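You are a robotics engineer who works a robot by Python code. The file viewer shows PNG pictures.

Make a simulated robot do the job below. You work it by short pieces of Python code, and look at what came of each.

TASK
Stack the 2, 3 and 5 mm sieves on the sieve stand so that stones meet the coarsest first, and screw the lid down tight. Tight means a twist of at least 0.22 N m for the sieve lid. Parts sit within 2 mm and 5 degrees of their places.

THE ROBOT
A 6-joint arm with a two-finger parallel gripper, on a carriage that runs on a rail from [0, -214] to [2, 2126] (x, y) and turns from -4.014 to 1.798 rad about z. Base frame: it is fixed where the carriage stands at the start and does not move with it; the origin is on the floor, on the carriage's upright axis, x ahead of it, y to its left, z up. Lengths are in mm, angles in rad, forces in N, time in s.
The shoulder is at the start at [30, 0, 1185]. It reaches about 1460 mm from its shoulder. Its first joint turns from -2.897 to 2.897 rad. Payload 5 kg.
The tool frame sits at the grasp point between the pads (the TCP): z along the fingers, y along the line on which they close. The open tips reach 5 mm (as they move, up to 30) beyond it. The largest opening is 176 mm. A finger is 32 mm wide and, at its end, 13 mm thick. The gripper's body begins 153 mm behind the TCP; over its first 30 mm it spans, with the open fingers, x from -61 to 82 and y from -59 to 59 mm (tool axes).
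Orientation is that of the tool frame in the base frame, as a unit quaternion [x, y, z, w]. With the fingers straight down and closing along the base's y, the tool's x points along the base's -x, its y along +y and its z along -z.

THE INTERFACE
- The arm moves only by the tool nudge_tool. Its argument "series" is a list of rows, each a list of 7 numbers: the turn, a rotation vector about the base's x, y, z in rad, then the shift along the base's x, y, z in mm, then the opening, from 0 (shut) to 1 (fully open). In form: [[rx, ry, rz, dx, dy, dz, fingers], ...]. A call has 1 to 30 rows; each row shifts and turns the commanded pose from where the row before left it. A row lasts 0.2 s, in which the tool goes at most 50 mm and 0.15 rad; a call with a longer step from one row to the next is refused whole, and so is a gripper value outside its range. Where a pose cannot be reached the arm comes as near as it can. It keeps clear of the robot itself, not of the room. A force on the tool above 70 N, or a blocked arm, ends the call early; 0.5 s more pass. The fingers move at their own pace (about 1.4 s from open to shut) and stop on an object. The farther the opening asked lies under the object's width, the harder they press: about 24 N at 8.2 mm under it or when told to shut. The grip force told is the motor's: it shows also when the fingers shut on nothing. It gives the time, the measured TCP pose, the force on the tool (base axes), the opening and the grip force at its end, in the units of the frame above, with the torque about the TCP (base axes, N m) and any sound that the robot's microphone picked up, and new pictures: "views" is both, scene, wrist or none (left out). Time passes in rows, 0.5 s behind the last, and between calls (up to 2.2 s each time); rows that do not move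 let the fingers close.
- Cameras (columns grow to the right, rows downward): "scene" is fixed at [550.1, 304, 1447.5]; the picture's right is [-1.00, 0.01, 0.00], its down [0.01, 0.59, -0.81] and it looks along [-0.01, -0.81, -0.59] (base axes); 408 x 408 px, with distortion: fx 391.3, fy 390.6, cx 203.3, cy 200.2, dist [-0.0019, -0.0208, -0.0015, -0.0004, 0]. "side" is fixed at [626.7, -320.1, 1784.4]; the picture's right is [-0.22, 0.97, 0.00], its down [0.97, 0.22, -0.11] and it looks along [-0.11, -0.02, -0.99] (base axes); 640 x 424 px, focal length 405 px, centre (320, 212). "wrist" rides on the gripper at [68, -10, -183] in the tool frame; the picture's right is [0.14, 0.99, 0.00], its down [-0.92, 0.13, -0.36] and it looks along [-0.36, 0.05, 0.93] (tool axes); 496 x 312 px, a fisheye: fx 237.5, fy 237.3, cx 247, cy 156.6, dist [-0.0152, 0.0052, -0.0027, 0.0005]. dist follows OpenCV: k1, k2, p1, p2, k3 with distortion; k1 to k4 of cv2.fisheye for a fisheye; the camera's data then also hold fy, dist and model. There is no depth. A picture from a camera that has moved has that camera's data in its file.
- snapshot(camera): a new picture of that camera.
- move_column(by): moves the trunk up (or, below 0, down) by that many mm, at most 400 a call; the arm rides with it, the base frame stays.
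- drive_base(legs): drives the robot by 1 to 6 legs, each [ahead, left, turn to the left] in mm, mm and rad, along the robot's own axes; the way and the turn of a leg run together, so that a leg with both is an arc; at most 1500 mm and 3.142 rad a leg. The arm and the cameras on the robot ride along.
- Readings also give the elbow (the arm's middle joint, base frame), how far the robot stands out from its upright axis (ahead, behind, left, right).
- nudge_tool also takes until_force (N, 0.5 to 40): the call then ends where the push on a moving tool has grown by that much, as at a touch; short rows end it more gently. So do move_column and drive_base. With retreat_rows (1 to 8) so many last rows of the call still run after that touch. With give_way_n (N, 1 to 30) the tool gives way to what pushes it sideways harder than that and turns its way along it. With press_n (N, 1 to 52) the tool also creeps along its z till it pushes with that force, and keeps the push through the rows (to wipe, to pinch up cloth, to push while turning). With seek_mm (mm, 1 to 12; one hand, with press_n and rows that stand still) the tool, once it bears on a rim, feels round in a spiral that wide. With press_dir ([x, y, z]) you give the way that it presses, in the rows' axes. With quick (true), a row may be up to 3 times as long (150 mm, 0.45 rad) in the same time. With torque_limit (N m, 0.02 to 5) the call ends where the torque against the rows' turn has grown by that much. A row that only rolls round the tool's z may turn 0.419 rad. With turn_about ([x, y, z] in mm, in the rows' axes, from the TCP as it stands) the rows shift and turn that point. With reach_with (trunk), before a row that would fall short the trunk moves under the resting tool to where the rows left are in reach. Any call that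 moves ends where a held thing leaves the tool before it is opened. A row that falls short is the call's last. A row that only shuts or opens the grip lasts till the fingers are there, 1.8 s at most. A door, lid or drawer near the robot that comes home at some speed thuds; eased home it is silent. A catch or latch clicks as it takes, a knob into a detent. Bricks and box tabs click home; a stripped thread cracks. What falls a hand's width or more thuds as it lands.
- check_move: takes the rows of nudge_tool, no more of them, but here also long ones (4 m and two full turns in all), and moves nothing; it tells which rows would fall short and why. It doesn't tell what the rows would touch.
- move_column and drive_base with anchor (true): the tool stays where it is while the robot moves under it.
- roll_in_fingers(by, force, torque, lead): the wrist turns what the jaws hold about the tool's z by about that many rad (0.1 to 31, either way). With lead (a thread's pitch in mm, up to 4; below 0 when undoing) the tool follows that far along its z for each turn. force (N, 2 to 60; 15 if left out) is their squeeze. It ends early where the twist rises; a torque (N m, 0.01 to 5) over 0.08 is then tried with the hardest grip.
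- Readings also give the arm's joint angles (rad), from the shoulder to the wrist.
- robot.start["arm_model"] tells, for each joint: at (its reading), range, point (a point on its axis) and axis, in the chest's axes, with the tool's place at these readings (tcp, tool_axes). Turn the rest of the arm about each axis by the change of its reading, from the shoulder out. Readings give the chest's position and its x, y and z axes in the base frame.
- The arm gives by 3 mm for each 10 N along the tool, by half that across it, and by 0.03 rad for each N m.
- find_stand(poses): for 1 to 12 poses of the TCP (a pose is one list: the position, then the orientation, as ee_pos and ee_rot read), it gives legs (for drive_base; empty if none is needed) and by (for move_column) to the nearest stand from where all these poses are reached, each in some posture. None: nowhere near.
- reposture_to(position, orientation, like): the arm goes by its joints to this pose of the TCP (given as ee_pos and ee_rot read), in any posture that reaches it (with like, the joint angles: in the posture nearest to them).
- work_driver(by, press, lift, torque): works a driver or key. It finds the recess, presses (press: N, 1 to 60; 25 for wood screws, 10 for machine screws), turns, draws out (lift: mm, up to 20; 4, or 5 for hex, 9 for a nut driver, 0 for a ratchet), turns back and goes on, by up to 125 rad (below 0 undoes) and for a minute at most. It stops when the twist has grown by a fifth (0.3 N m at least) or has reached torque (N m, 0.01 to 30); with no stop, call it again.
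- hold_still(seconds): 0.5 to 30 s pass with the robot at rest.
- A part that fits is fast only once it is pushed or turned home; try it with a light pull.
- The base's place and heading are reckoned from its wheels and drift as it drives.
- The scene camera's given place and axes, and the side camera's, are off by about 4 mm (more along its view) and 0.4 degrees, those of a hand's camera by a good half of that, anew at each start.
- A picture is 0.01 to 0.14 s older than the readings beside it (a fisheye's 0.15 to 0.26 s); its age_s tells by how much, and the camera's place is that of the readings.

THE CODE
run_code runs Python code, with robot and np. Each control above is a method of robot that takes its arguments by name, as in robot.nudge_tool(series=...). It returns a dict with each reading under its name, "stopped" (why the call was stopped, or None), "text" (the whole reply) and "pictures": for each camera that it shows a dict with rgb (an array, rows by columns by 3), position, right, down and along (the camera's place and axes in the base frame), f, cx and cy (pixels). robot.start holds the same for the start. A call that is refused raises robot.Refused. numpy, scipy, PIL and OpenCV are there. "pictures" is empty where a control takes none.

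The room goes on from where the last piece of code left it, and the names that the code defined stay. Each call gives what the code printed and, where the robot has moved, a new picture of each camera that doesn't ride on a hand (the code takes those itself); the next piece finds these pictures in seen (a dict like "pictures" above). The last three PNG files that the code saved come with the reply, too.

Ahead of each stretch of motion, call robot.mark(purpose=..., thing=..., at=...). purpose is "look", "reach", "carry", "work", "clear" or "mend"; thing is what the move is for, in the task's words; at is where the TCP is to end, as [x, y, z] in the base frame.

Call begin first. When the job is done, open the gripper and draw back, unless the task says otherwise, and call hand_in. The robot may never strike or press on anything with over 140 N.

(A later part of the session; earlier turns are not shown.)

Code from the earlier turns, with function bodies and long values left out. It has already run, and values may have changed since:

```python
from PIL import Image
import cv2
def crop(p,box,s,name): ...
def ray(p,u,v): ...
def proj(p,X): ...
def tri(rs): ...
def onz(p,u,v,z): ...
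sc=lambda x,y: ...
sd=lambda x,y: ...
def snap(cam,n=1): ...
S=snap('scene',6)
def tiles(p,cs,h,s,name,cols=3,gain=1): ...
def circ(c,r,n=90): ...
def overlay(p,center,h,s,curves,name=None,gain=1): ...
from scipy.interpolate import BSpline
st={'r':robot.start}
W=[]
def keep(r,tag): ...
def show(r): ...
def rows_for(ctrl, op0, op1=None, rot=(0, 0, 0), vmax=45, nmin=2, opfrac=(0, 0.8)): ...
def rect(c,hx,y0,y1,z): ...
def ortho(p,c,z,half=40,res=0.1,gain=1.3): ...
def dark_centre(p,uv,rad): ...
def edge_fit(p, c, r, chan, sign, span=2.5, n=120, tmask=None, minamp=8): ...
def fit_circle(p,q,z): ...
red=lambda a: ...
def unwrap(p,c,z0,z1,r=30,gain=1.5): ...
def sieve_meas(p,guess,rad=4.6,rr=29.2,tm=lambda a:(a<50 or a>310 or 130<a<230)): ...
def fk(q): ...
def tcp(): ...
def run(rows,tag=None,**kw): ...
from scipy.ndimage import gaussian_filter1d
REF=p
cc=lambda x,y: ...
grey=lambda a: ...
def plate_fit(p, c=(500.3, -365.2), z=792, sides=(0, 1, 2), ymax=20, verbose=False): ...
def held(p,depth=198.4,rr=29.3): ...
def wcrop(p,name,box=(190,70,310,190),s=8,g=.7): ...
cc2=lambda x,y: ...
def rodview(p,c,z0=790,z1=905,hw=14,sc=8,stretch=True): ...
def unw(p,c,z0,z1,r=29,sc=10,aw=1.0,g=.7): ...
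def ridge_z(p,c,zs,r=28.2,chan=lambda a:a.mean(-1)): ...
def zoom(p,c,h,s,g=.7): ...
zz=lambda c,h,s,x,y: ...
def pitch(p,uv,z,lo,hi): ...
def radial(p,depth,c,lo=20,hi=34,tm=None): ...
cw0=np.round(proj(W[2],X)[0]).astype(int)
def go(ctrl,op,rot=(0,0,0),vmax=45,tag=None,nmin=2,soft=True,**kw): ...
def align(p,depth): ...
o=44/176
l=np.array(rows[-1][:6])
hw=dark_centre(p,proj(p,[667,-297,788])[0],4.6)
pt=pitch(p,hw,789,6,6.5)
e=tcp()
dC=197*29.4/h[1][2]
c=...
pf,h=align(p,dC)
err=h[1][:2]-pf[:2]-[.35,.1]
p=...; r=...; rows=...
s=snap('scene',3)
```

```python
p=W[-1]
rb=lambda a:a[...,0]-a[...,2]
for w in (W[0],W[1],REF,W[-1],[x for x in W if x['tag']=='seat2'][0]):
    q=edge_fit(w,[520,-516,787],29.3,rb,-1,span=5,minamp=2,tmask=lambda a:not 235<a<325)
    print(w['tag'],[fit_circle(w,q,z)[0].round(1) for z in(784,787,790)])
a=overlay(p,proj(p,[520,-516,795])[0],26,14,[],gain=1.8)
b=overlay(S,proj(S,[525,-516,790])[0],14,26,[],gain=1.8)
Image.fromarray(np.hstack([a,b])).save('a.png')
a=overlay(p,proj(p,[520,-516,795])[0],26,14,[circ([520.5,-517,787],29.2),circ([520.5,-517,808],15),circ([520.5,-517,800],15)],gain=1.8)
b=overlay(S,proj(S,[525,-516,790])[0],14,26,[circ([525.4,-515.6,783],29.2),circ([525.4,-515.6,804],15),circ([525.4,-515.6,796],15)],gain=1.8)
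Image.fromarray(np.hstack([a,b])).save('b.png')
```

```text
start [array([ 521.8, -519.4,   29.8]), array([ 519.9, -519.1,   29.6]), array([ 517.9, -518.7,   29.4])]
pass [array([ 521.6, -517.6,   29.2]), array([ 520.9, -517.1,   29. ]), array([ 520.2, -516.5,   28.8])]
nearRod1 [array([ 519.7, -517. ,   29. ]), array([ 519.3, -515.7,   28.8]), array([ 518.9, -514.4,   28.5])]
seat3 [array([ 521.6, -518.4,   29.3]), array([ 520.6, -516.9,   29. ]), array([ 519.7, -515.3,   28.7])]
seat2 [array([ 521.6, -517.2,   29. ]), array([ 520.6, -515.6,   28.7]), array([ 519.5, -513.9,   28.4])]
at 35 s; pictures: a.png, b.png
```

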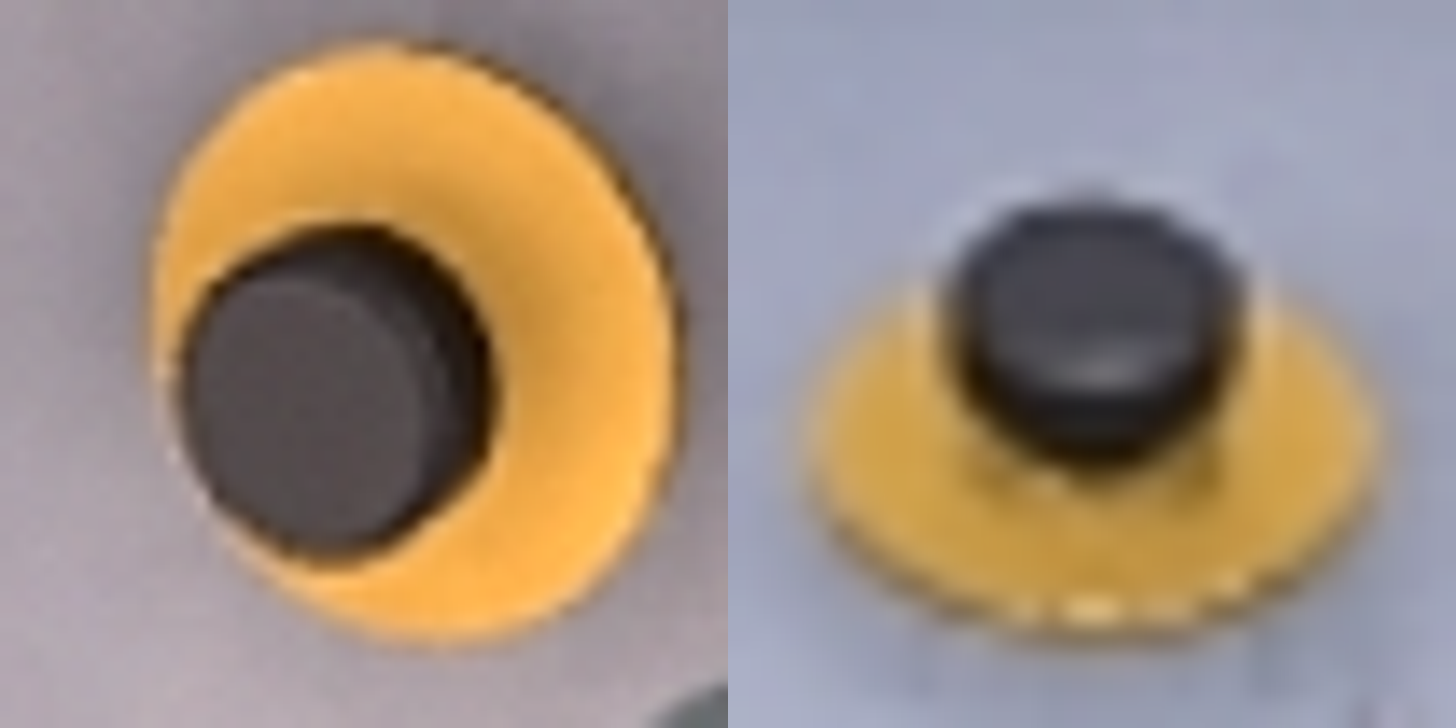

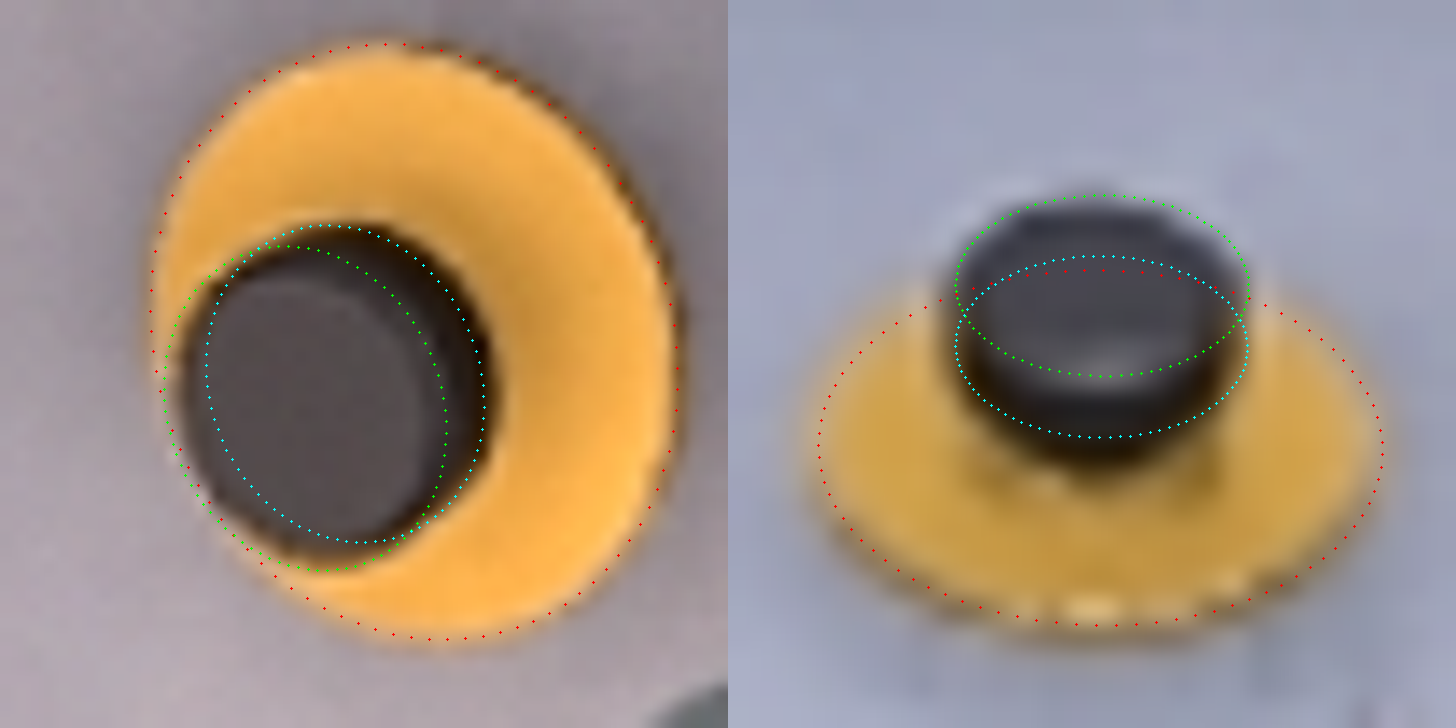

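```python
c=st['cmd'].copy()
rows=rows_for([c,[c[0],c[1],936],[c[0]+3,c[1]-25,938],[520.6,-516.2,930],[520.6,-516.2,825]],74,vmax=36)
l=np.array(rows[-1][:6]); rows[-1]=list(l*.9)+[74/176]; rows.append(list(l*.1)+[74/176])
Q=c+np.cumsum(np.array(rows)[:,3:6],0)
for k in range(len(rows)):
    if Q[k,1]<-430: rows[k][6]=48/176
print(np.c_[Q,np.array(rows)[:,6]*176].round(0))
robot.mark(purpose='clear',thing='5 mm sieve',at=[499,-365,925])
r=run([[0,0,0,0,0,0,74/176]])
robot.mark(purpose='reach',thing='sieve lid',at=[520.6,-516.2,822])
r=run(rows,'atL')
p=W[-1]
def lid_meas(p,depth,rr=29.1,guess=None):
    z=p['position'][2]-depth; c=onz(p,246.8,141.5,z) if guess is None else np.r_[guess,z]
    a0=np.degrees(np.arctan2(p['along'][1],p['along'][0]))-7.9
    def tm(a):
        a=(a-a0)%360; return a<28 or a>332 or 128<a<232
    for i in range(3):
        q=edge_fit(p,c,rr,rb,-1,span=3,tmask=tm,minamp=2,n=240)
        x,e,n=fit_circle(p,q,z); c=np.r_[x[:2],z]
    return (x[:2]-p['position'][:2]).round(2),x.round(2),round(e,2),n
print(lid_meas(p,p['position'][2]-787))
s=snap('scene',3); S4=s; e=tcp()
print('stack rim',ridge_z(s,[504.4,-363.8],np.arange(860,874,.1),chan=red))
Image.fromarray(np.hstack([overlay(s,proj(s,[504,-364,850])[0],35,10,[],gain=1.6),overlay(p,proj(p,e-[0,0,20])[0],70,5,[],gain=1.4)])).save('a.png')
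```

```text
[[ 499. -364.  890.   74.]
 [ 499. -365.  909.   74.]
 [ 500. -374.  937.   74.]
 [ 505. -408.  936.   74.]
 [ 510. -441.  935.   48.]
 [ 514. -474.  929.   48.]
 [ 518. -499.  907.   48.]
 [ 520. -511.  875.   48.]
 [ 520. -515.  848.   48.]
 [ 521. -516.  831.   48.]
 [ 521. -516.  826.   48.]
 [ 521. -516.  825.   48.]]
{'stopped': None, 'clock': 35.3, 'ee_pos': [499.2, -363.6, 881.5], 'ee_rot': [0.002, 1.0, 0.0, 0.0], 'force': [0.1, -0.4, 0.3], 'moment': [-0.01, 0.05, -0.05], 'opening': 73.9, 'grasp_force': 0.1}
  > mean force: [0.07, 0.26, 0.09]
  cmd [ 498.9 -363.7  881.7] fk [array([ 498.8139, -363.7514,  881.7654]), array([-0.0006, -0.0001, -0.0014])]
{'stopped': None, 'clock': 38.2, 'ee_pos': [519.7, -518.5, 825.2], 'ee_rot': [0.001, 1.0, 0.0, 0.001], 'force': [0.2, -0.1, 0.3], 'moment': [0.02, 0.04, -0.01], 'opening': 48.1, 'grasp_force': 0.0}
  cmd [ 520.6 -516.2  825. ] fk [array([ 519.8439, -516.5077,  824.2248]), array([0.0019, 0.0017, 0.0017])]
wrist noise 1.1819922504345362
  cam [ 451.6 -527.1 1009.1]
(array([69.19, 11.01]), array([ 520.79, -516.09,   28.84]), np.float64(0.12), 106)
scene noise 1.157225365155259
stack rim [np.float64(860.8), np.float64(864.6)]
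at 38 s; pictures: scene, side, a.png
```

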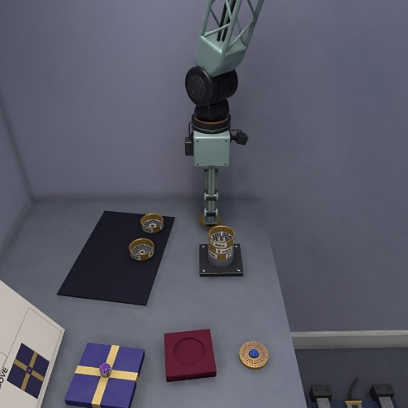

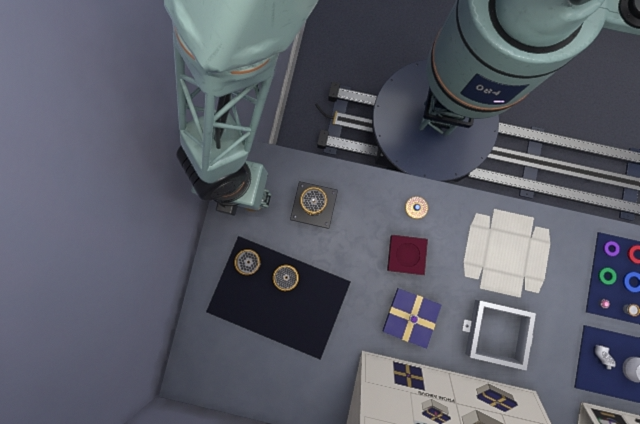

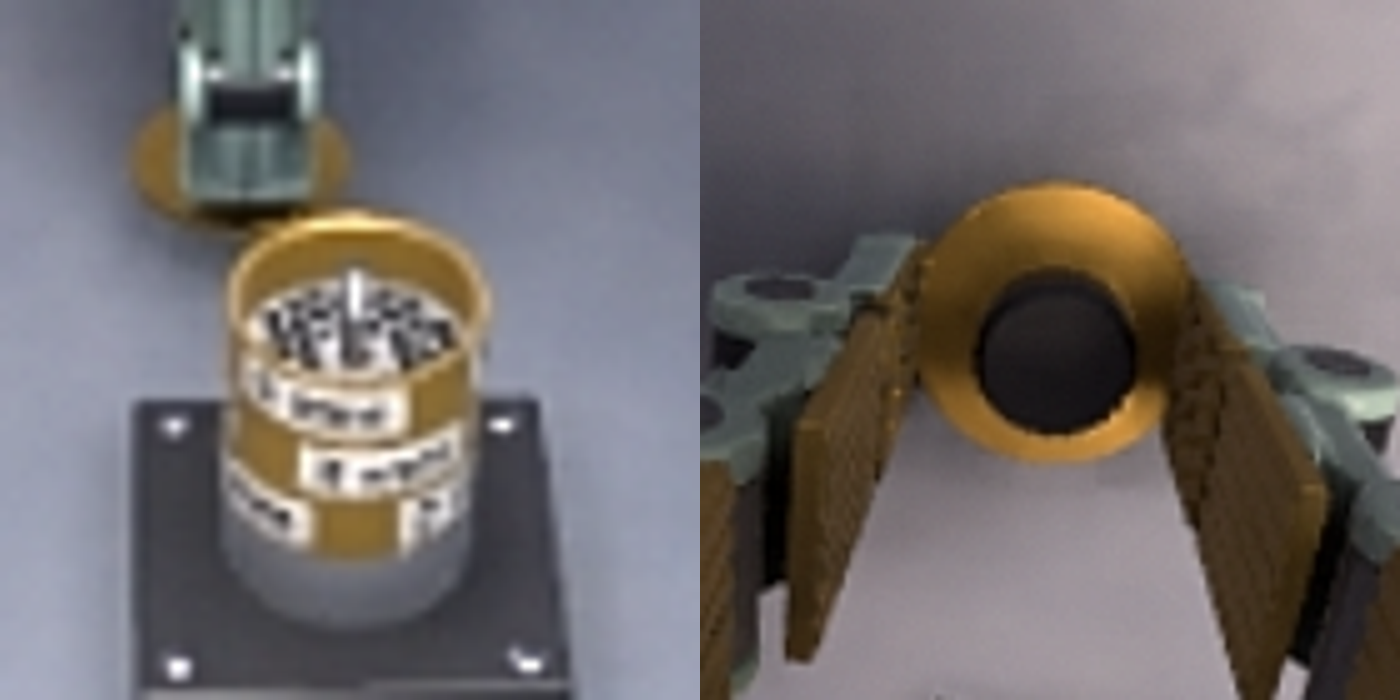

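```python
r=run([[0,0,0,.8,1.2,-2,48/176],[0,0,0,0,0,0,16/176]],'gripL')
p=W[-1]; print(lid_meas(p,219))
s=snap('scene',3); e=tcp()
Image.fromarray(np.hstack([overlay(s,proj(s,[525,-516,800])[0],25,14,[],gain=1.6),overlay(p,proj(p,e-[0,0,20])[0],50,7,[],gain=1.4)])).save('a.png')
a=[w for w in W if w['tag']=='atE'][0]
print(onz(W[2],*zz(cw0,20,18,366,368),W[2]['position'][2]-210.5)-W[2]['position'])
print(robot.check_move(series=[[0,0,0,0,0,100,.1],[0,0,1.571,-21,151,10,.1],[0,0,0,0,0,-30,.1],[0,0,-2.5,0,0,0,.1],[0,0,-2.6,0,0,0,.1]])['text'])
```

```text
{'stopped': None, 'clock': 39.0, 'ee_pos': [521.4, -516.9, 824.7], 'ee_rot': [0.001, 1.0, 0.0, 0.001], 'force': [0.7, 0.7, -0.9], 'moment': [-0.02, 0.0, 0.02], 'opening': 29.5, 'grasp_force': 23.2}
  cmd [ 521.4 -515.   823. ] fk [array([ 520.9145, -516.2796,  824.0243]), array([ 0.0002, -0.0008, -0.0022])]
wrist noise 2.237635207896202
  cam [ 452.6 -525.5 1007.3]
(array([66.95,  9.64]), array([ 519.55, -515.86,   28.6 ]), np.float64(0.09), 106)
scene noise 1.1568056420095374
[  51.67024114  -33.76487905 -210.5       ]
every row is in reach
at 39 s; pictures: scene, side, a.png
```

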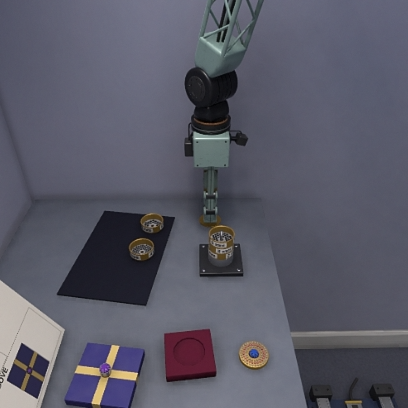

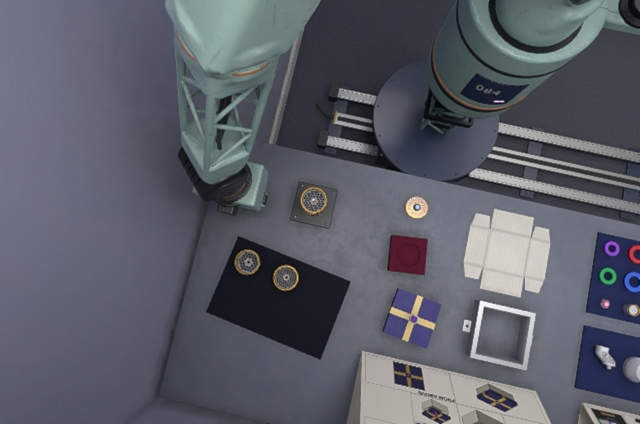

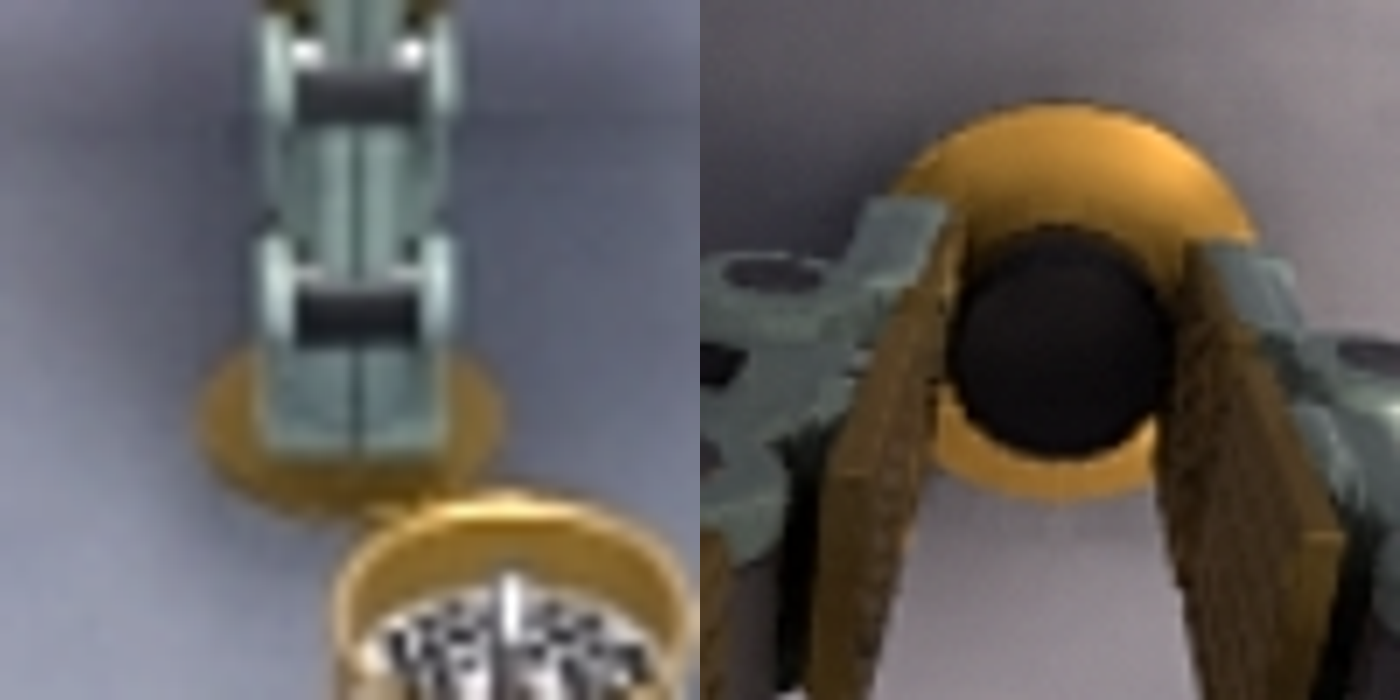

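```python
ol=16/176
c=st['cmd'].copy(); tgt=np.array([499.8,-363.4,928])
ctrl=np.array([c,[c[0],c[1],905],[510,-440,948],[tgt[0],tgt[1]-4,946],tgt])
t=np.r_[[0]*2,np.linspace(0,1,len(ctrl)-1),[1]*2]; pts=BSpline(t,ctrl,2)(np.linspace(0,1,600))
sl=np.r_[0,np.cumsum(np.linalg.norm(np.diff(pts,axis=0),axis=1))]
w=np.array([7,17,26,29,29,28,26,23,19,15,11,8,5,2.5,.5]); f=np.r_[0,np.cumsum(w)]/w.sum()
Q=np.stack([np.interp(f*sl[-1],sl,pts[:,j]) for j in range(3)],1)
wr=np.array([0,.05,.11,.145,.145,.145,.145,.145,.145,.145,.145,.13,.085,.035,0.001]); wr*=np.pi/2/wr.sum()
rows=[[0,0,wr[k]]+list(Q[k+1]-Q[k])+[ol] for k in range(15)]
print(np.c_[Q[1:],np.degrees(np.cumsum(wr))].round(0))
robot.mark(purpose='carry',thing='sieve lid',at=[499.8,-363.4,915])
r=run(rows,'overRodL')
p=W[-1]; wcrop(p,'b.png'); print(lid_meas(p,220.5))
s=snap('scene',3); wcrop(s,'a.png',box=(185,195,255,285),s=11)
```

```text
[[ 521. -515.  830.    0.]
 [ 521. -514.  847.    3.]
 [ 521. -511.  872.    9.]
 [ 519. -502.  899.   17.]
 [ 517. -485.  921.   26.]
 [ 513. -461.  935.   34.]
 [ 510. -437.  943.   42.]
 [ 507. -415.  947.   51.]
 [ 504. -397.  947.   59.]
 [ 502. -382.  944.   67.]
 [ 501. -373.  940.   76.]
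 [ 500. -367.  935.   83.]
 [ 500. -364.  931.   88.]
 [ 500. -364.  928.   90.]
 [ 500. -363.  928.   90.]]
{'stopped': None, 'clock': 42.3, 'ee_pos': [501.2, -362.4, 928.9], 'ee_rot': [-0.707, 0.707, 0.0, -0.001], 'force': [0.4, -0.7, -0.4], 'moment': [-0.03, 0.04, -0.03], 'opening': 29.5, 'grasp_force': 24.0}
  cmd [ 499.8 -363.4  928. ] fk [array([ 501.4124, -362.283 ,  929.0005]), array([-5.1000e-03,  1.0000e-03,  1.5684e+00])]
wrist noise 1.2145010496746387
  cam [ 508.4 -429.5 1111.9]
(array([-8.8 , 67.76]), array([ 499.6 , -361.74,   29.13]), np.float64(0.2), 106)
scene noise 1.157396610449461
at 42 s; pictures: scene, side, b.png, a.png
```

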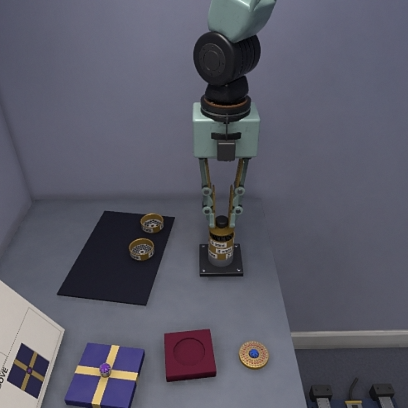

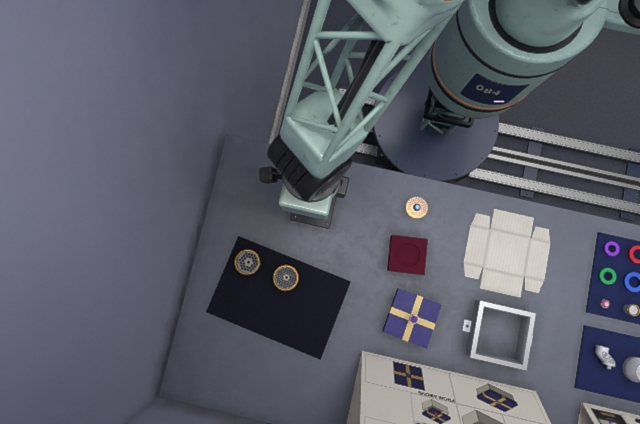

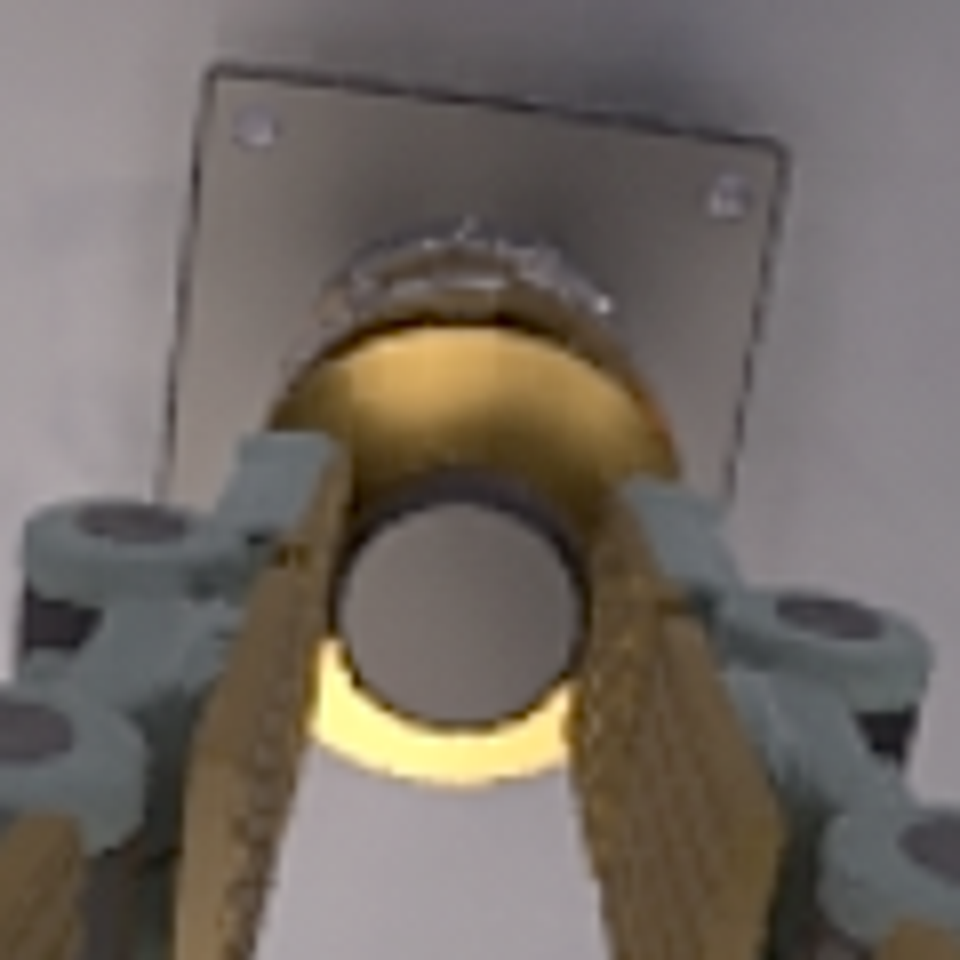

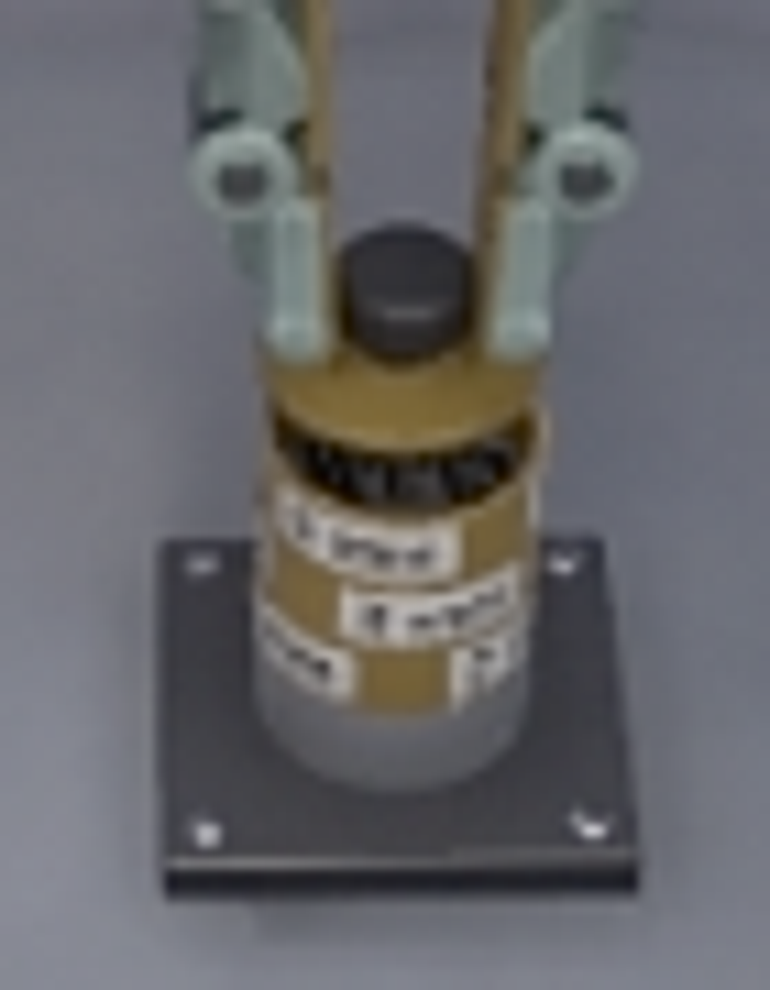

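```python
def plate_fit2(p,c,z=793,fw=(0,1),tmax=0):
    g=p['rgb'].astype(np.float32).mean(-1); s=np.arange(-4,4.01,.05); out=[]
    f=np.array([fw[0],fw[1],0.]); l=np.array([-fw[1],fw[0],0.])
    for n,t,ts in((-f,l,np.linspace(-42,42,30)),(l,f,np.linspace(-42,tmax,24)),(-l,f,np.linspace(-42,tmax,24))):
        prof=[]
        for a in ts:
            X=np.array([c[0],c[1],z])+np.outer(50+s,n)+a*t; q=proj(p,X).astype(np.float32)
            prof.append(cv2.remap(g,q[None,:,0],q[None,:,1],cv2.INTER_CUBIC)[0])
        d=gaussian_filter1d(np.mean(prof,0).astype(float),6,order=1,mode='nearest'); out.append(50+s[np.argmax(d)])
    hw=(out[1]+out[2])/2
    return np.r_[(np.r_[c,0]+f*(hw-out[0])+l*(out[1]-out[2])/2)[:2],hw]
def lid_align(p):
    pf=plate_fit2(p,(499.5,-364)); m=lid_meas(p,220.5)
    g=[w for w in W if w['tag']=='gripL'][0]; mg=lid_meas(g,220.5); uv=proj(g,np.r_[mg[1][:2],g['position'][2]-220.5])[0]
    X=onz(p,*uv,p['position'][2]-220.5)
    print('plate',pf.round(2),'lid',m[1],X.round(2),'err',(m[1][:2]-pf[:2]).round(2),(X[:2]-pf[:2]).round(2))
    return (m[1][:2]+X[:2])/2-pf[:2]
lid_align(W[-1])
p=W[-1]; pf=plate_fit2(p,(499.5,-364))
overlay(p,(247,125),55,8,[circ(np.r_[pf[:2],869.5],29.2),circ(np.r_[lid_meas(p,220.5)[1][:2],p['position'][2]-220.5],29),rect(pf,50,-50,50,793)],'a.png',gain=1.7);
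```

```text
plate [ 499.42 -363.48   49.82] lid [ 499.6  -361.74   29.13] [ 499.23 -362.1   891.4 ] err [0.18 1.74] [-0.19  1.38]
at 42 s; pictures: a.png
```

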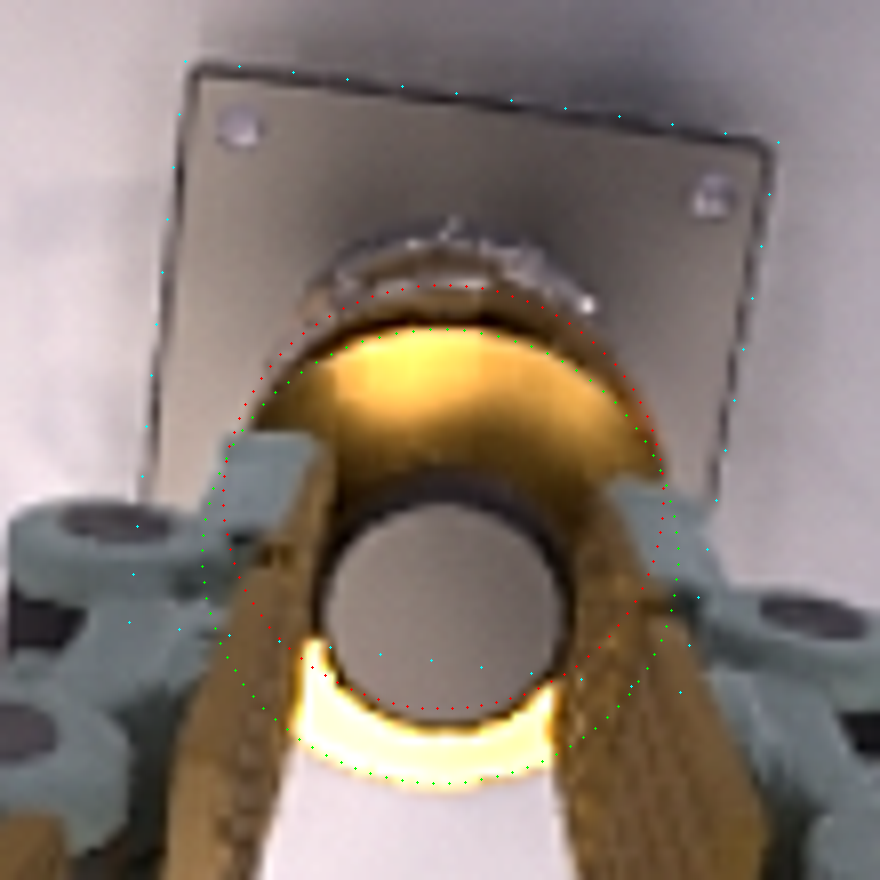

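```python
r=run([[0,0,0,-.2,-.6,-3,ol],[0,0,0,0,-.1,-1.7,ol],[0,0,0,0,0,-.3,ol]],'overRodLb')
err=lid_align(W[-1])-[-.1,.3]
if np.linalg.norm(err)<0.9:
    rows=[[0,0,0,-.6*err[0],-.6*err[1],-1.5,ol]]+[[0,0,0,0,0,-1.5,ol]]*11
    r=run(rows,'setL',until_force=4); lid_align(W[-1])
wcrop(W[-1],'b.png')
s=snap('scene',3); wcrop(s,'a.png',box=(185,195,255,285),s=11)
```

```text
{'stopped': None, 'clock': 43.3, 'ee_pos': [499.5, -362.8, 923.6], 'ee_rot': [-0.706, 0.708, -0.001, 0.0], 'force': [0.1, -0.1, -1.4], 'moment': [0.02, -0.03, -0.01], 'opening': 29.5, 'grasp_force': 23.8}
  cmd [ 499.6 -364.1  923. ] fk [array([ 499.1825, -361.792 ,  922.919 ]), array([-1.7000e-03,  7.0000e-04,  1.5645e+00])]
wrist noise 1.8818660567466072
  cam [ 507.8 -430.3 1106.6]
plate [ 498.6  -364.85   49.95] lid [ 499.12 -362.9    29.06] [ 498.88 -363.33  886.1 ] err [0.52 1.95] [0.28 1.52]
scene noise 1.1592255291584865
at 43 s; pictures: scene, side, b.png, a.png
```

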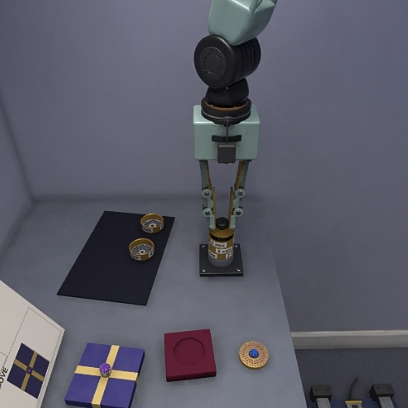

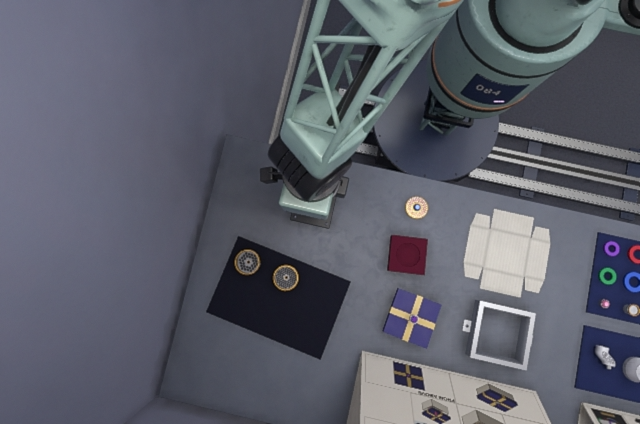

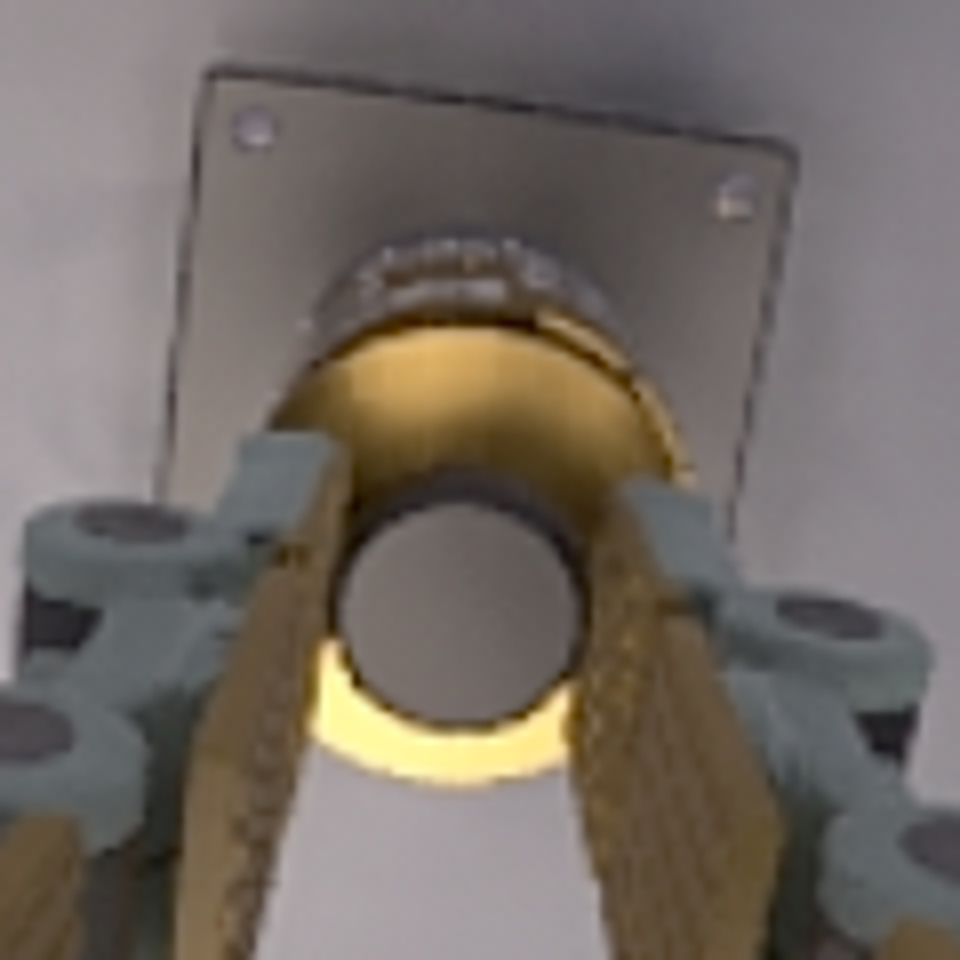

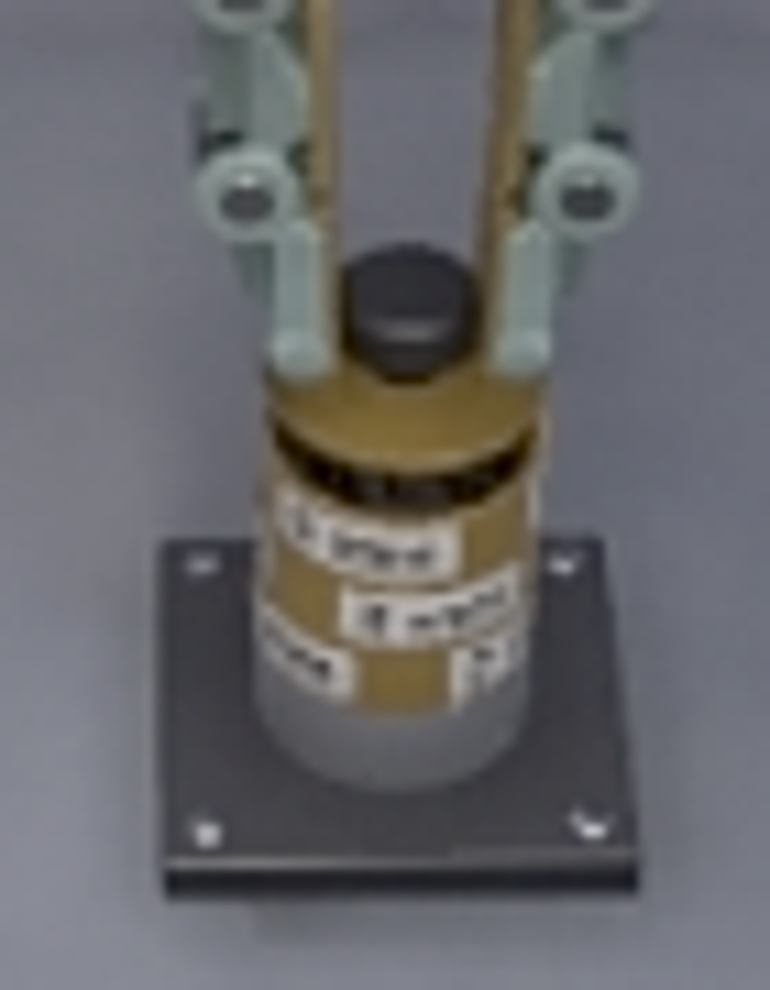

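```python
r=run([[0,0,0,-.2,-1.0,-1.2,ol],[0,0,0,0,-.1,-.5,ol]],'overRodLc')
err=lid_align(W[-1])-[-.1,.3]
if np.linalg.norm(err)<0.9:
    rows=[[0,0,0,-.4*err[0],-.4*err[1],-1.5,ol]]+[[0,0,0,0,0,-1.5,ol]]*10
    r=run(rows,'setL',until_force=4); lid_align(W[-1])
wcrop(W[-1],'b.png')
s=snap('scene',3); wcrop(s,'a.png',box=(185,195,255,285),s=11)
```

```text
{'stopped': None, 'clock': 43.8, 'ee_pos': [498.6, -364.8, 921.7], 'ee_rot': [-0.706, 0.708, 0.0, -0.001], 'force': [-0.3, -0.3, -0.4], 'moment': [0.02, 0.02, 0.02], 'opening': 29.5, 'grasp_force': 23.0}
  cmd [ 499.4 -365.2  921.3] fk [array([ 499.5288, -363.5632,  921.2803]), array([5.0000e-04, 1.0000e-03, 1.5665e+00])]
wrist noise 1.2453500510885824
  cam [ 507.  -432.4 1106.1]
plate [ 498.88 -366.32   49.82] lid [ 498.17 -365.12   29.08] [ 498.07 -365.35  885.6 ] err [-0.7  1.2] [-0.81  0.97]
scene noise 1.1594186998876537
at 44 s; pictures: scene, side, b.png, a.png
```

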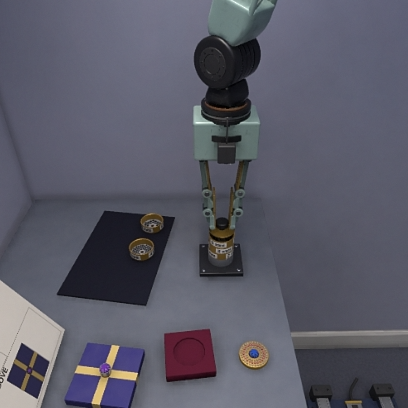

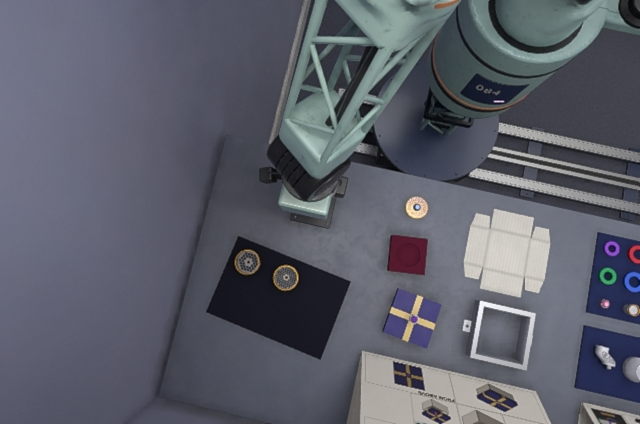

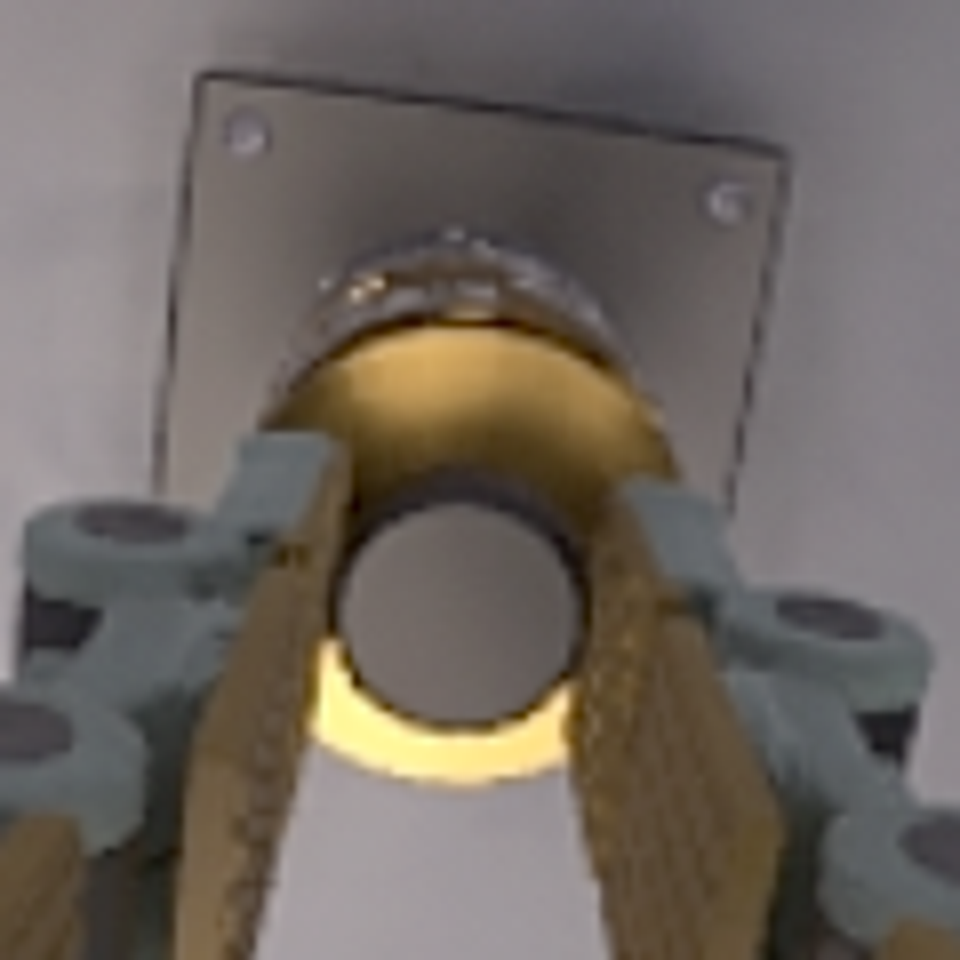

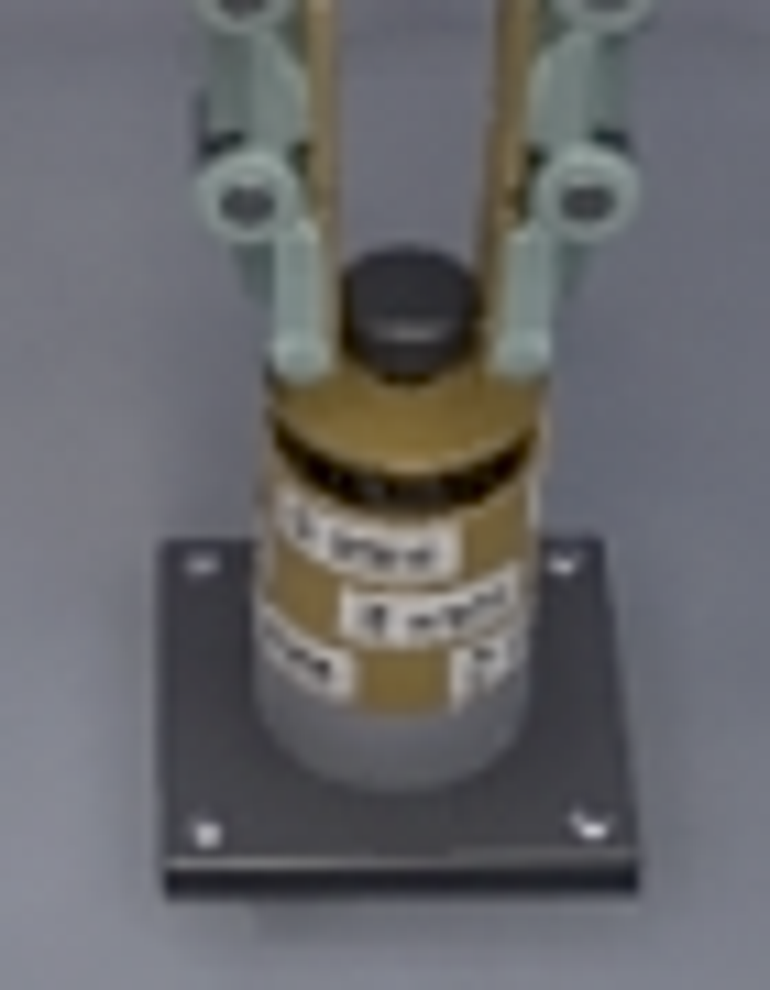

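```python
rows=[[0,0,0,.2,0,-1.2,ol]]+[[0,0,0,0,0,-1.5,ol]]*10
r=run(rows,'setL',until_force=4); lid_align(W[-1]); print(r['text'])
wcrop(W[-1],'b.png')
s=snap('scene',3); SL=s; wcrop(s,'a.png',box=(185,195,255,285),s=11)
```

```text
{'stopped': "stopped in row 7: the force on the tool changed by as much as was asked; the commanded pose now lies on the row's line, as far along as the tool got", 'clock': 45.7, 'ee_pos': [498.9, -365.8, 912.4], 'ee_rot': [-0.705, 0.709, 0.001, 0.001], 'force': [2.4, 4.5, 0.8], 'moment': [0.08, 0.06, -0.01], 'opening': 29.5, 'grasp_force': 23.8}
  > stopped in row 7: the force on the tool changed by as much as was asked; the commanded pose now lies on the row's line, as far along as the tool got
  cmd [ 499.6 -364.6  912.8] fk [array([ 499.9295, -364.0063,  912.9575]), array([ 1.8000e-03, -5.0000e-04,  1.5657e+00])]
wrist noise 1.2530578630574194
  cam [ 507.4 -432.8 1096.3]
plate [ 498.48 -365.28   49.87] lid [ 498.36 -364.5    29.15] [ 498.37 -365.16  875.8 ] err [-0.12  0.77] [-0.11  0.12]
clock: 45.7
ee_pos: [498.9, -365.8, 912.4]
ee_rot: [-0.705, 0.709, 0.001, 0.001]
force: [2.4, 4.5, 0.8]
moment: [0.08, 0.06, -0.01]
opening: 29.5
grasp_force: 23.8
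joint angles: [0.661, 0.627, 0.0, 2.225, 0.002, 0.291, -2.229]
elbow: [360.9, -254.2, 1686.2]
joints allow a turn about the tool's z of: [5.236, -0.698]
trunk travel left (down, up): [-152.0, 198.0]
robot x, y, heading: [-0.4, -1.0, 0.0]
stands out: [569.0, 247.0, 2356.0, 455.0]
chest position: [0.5, 0.9, 1184.3]
chest axes: [[1.0, 0.0001, 0.0], [-0.0001, 1.0, -0.0001], [0.0, 0.0001, 1.0]]
stopped in row 7: the force on the tool changed by as much as was asked; the commanded pose now lies on the row's line, as far along as the tool got
scene noise 1.1578130840607597
at 46 s; pictures: scene, side, b.png, a.png
```

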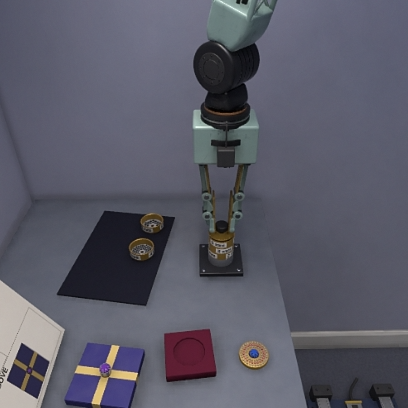

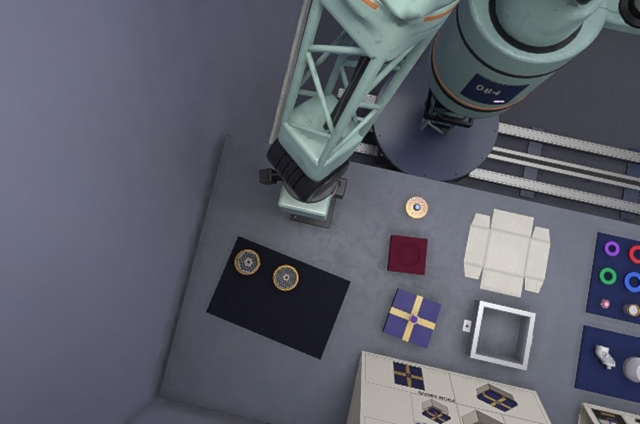

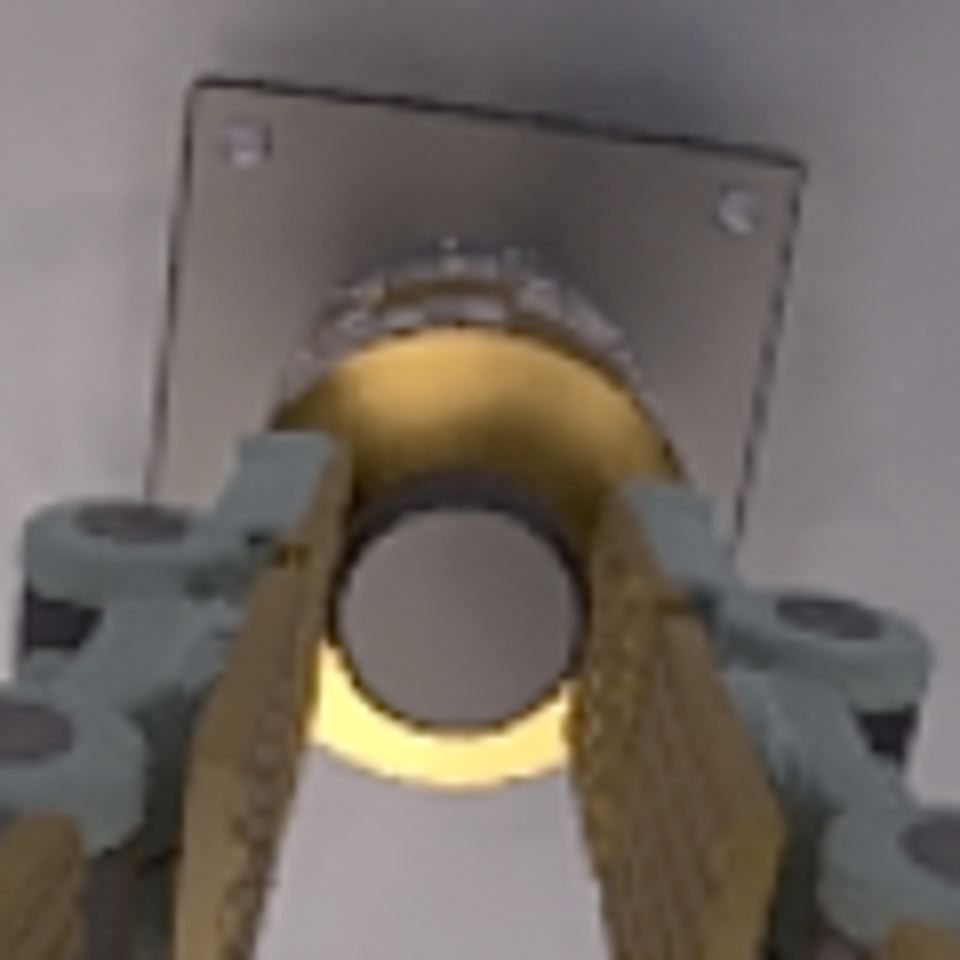

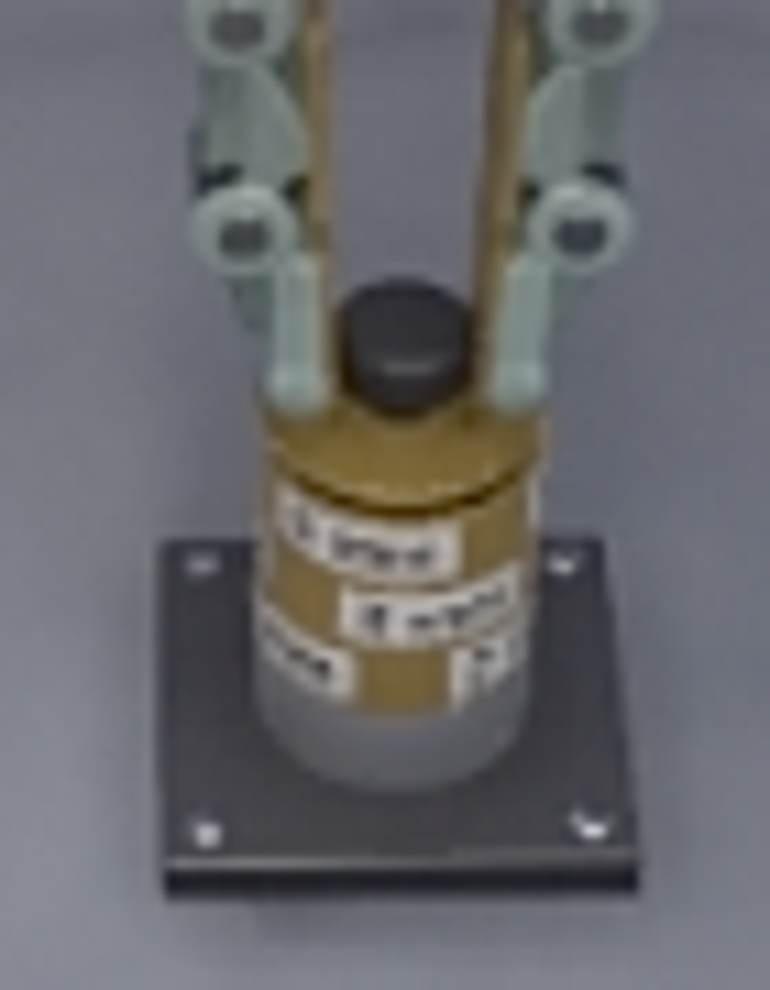

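```python
robot.mark(purpose='work',thing='sieve lid',at=[499.9,-364,909.5])
rows=[[0,0,-.1,.3,.6,0,ol]]+[[0,0,-.172,0,0,0,ol]]*28+[[0,0,-.1,0,0,0,ol]]
r=run(rows,'turn1',press_n=4,torque_limit=0.2); print(r['text'])
wcrop(W[-1],'b.png')
s=snap('scene',3); wcrop(s,'a.png',box=(185,195,255,285),s=11)
```

```text
{'stopped': None, 'clock': 52.2, 'ee_pos': [499.6, -364.1, 911.6], 'ee_rot': [0.988, -0.155, -0.002, -0.002], 'force': [-0.2, 4.5, 1.0], 'moment': [-0.01, 0.14, 0.04], 'opening': 29.5, 'grasp_force': 23.7}
  cmd [ 500.1 -363.7  911.7] fk [array([ 500.4109, -363.4769,  911.7088]), array([ 0.0051, -0.0073,  2.8332])]
wrist noise 2.5361702172341194
  cam [ 566.6 -377.4 1095. ]
clock: 52.2
ee_pos: [499.6, -364.1, 911.6]
ee_rot: [0.988, -0.155, -0.002, -0.002]
force: [-0.2, 4.5, 1.0]
moment: [-0.01, 0.14, 0.04]
opening: 29.5
grasp_force: 23.7
joint angles: [0.661, 0.63, 0.0, 2.222, 0.009, 0.295, 2.78]
elbow: [361.7, -255.6, 1681.3]
joints allow a turn about the tool's z of: [0.175, -5.76]
trunk travel left (down, up): [-152.0, 198.0]
robot x, y, heading: [-0.4, -1.0, 0.0]
stands out: [587.0, 247.0, 2356.0, 444.0]
chest position: [0.4, 0.9, 1184.3]
chest axes: [[1.0, 0.0001, 0.0001], [-0.0001, 1.0, -0.0001], [-0.0001, 0.0001, 1.0]]
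scene noise 1.1600135994485736
at 52 s; pictures: scene, side, b.png, a.png
```

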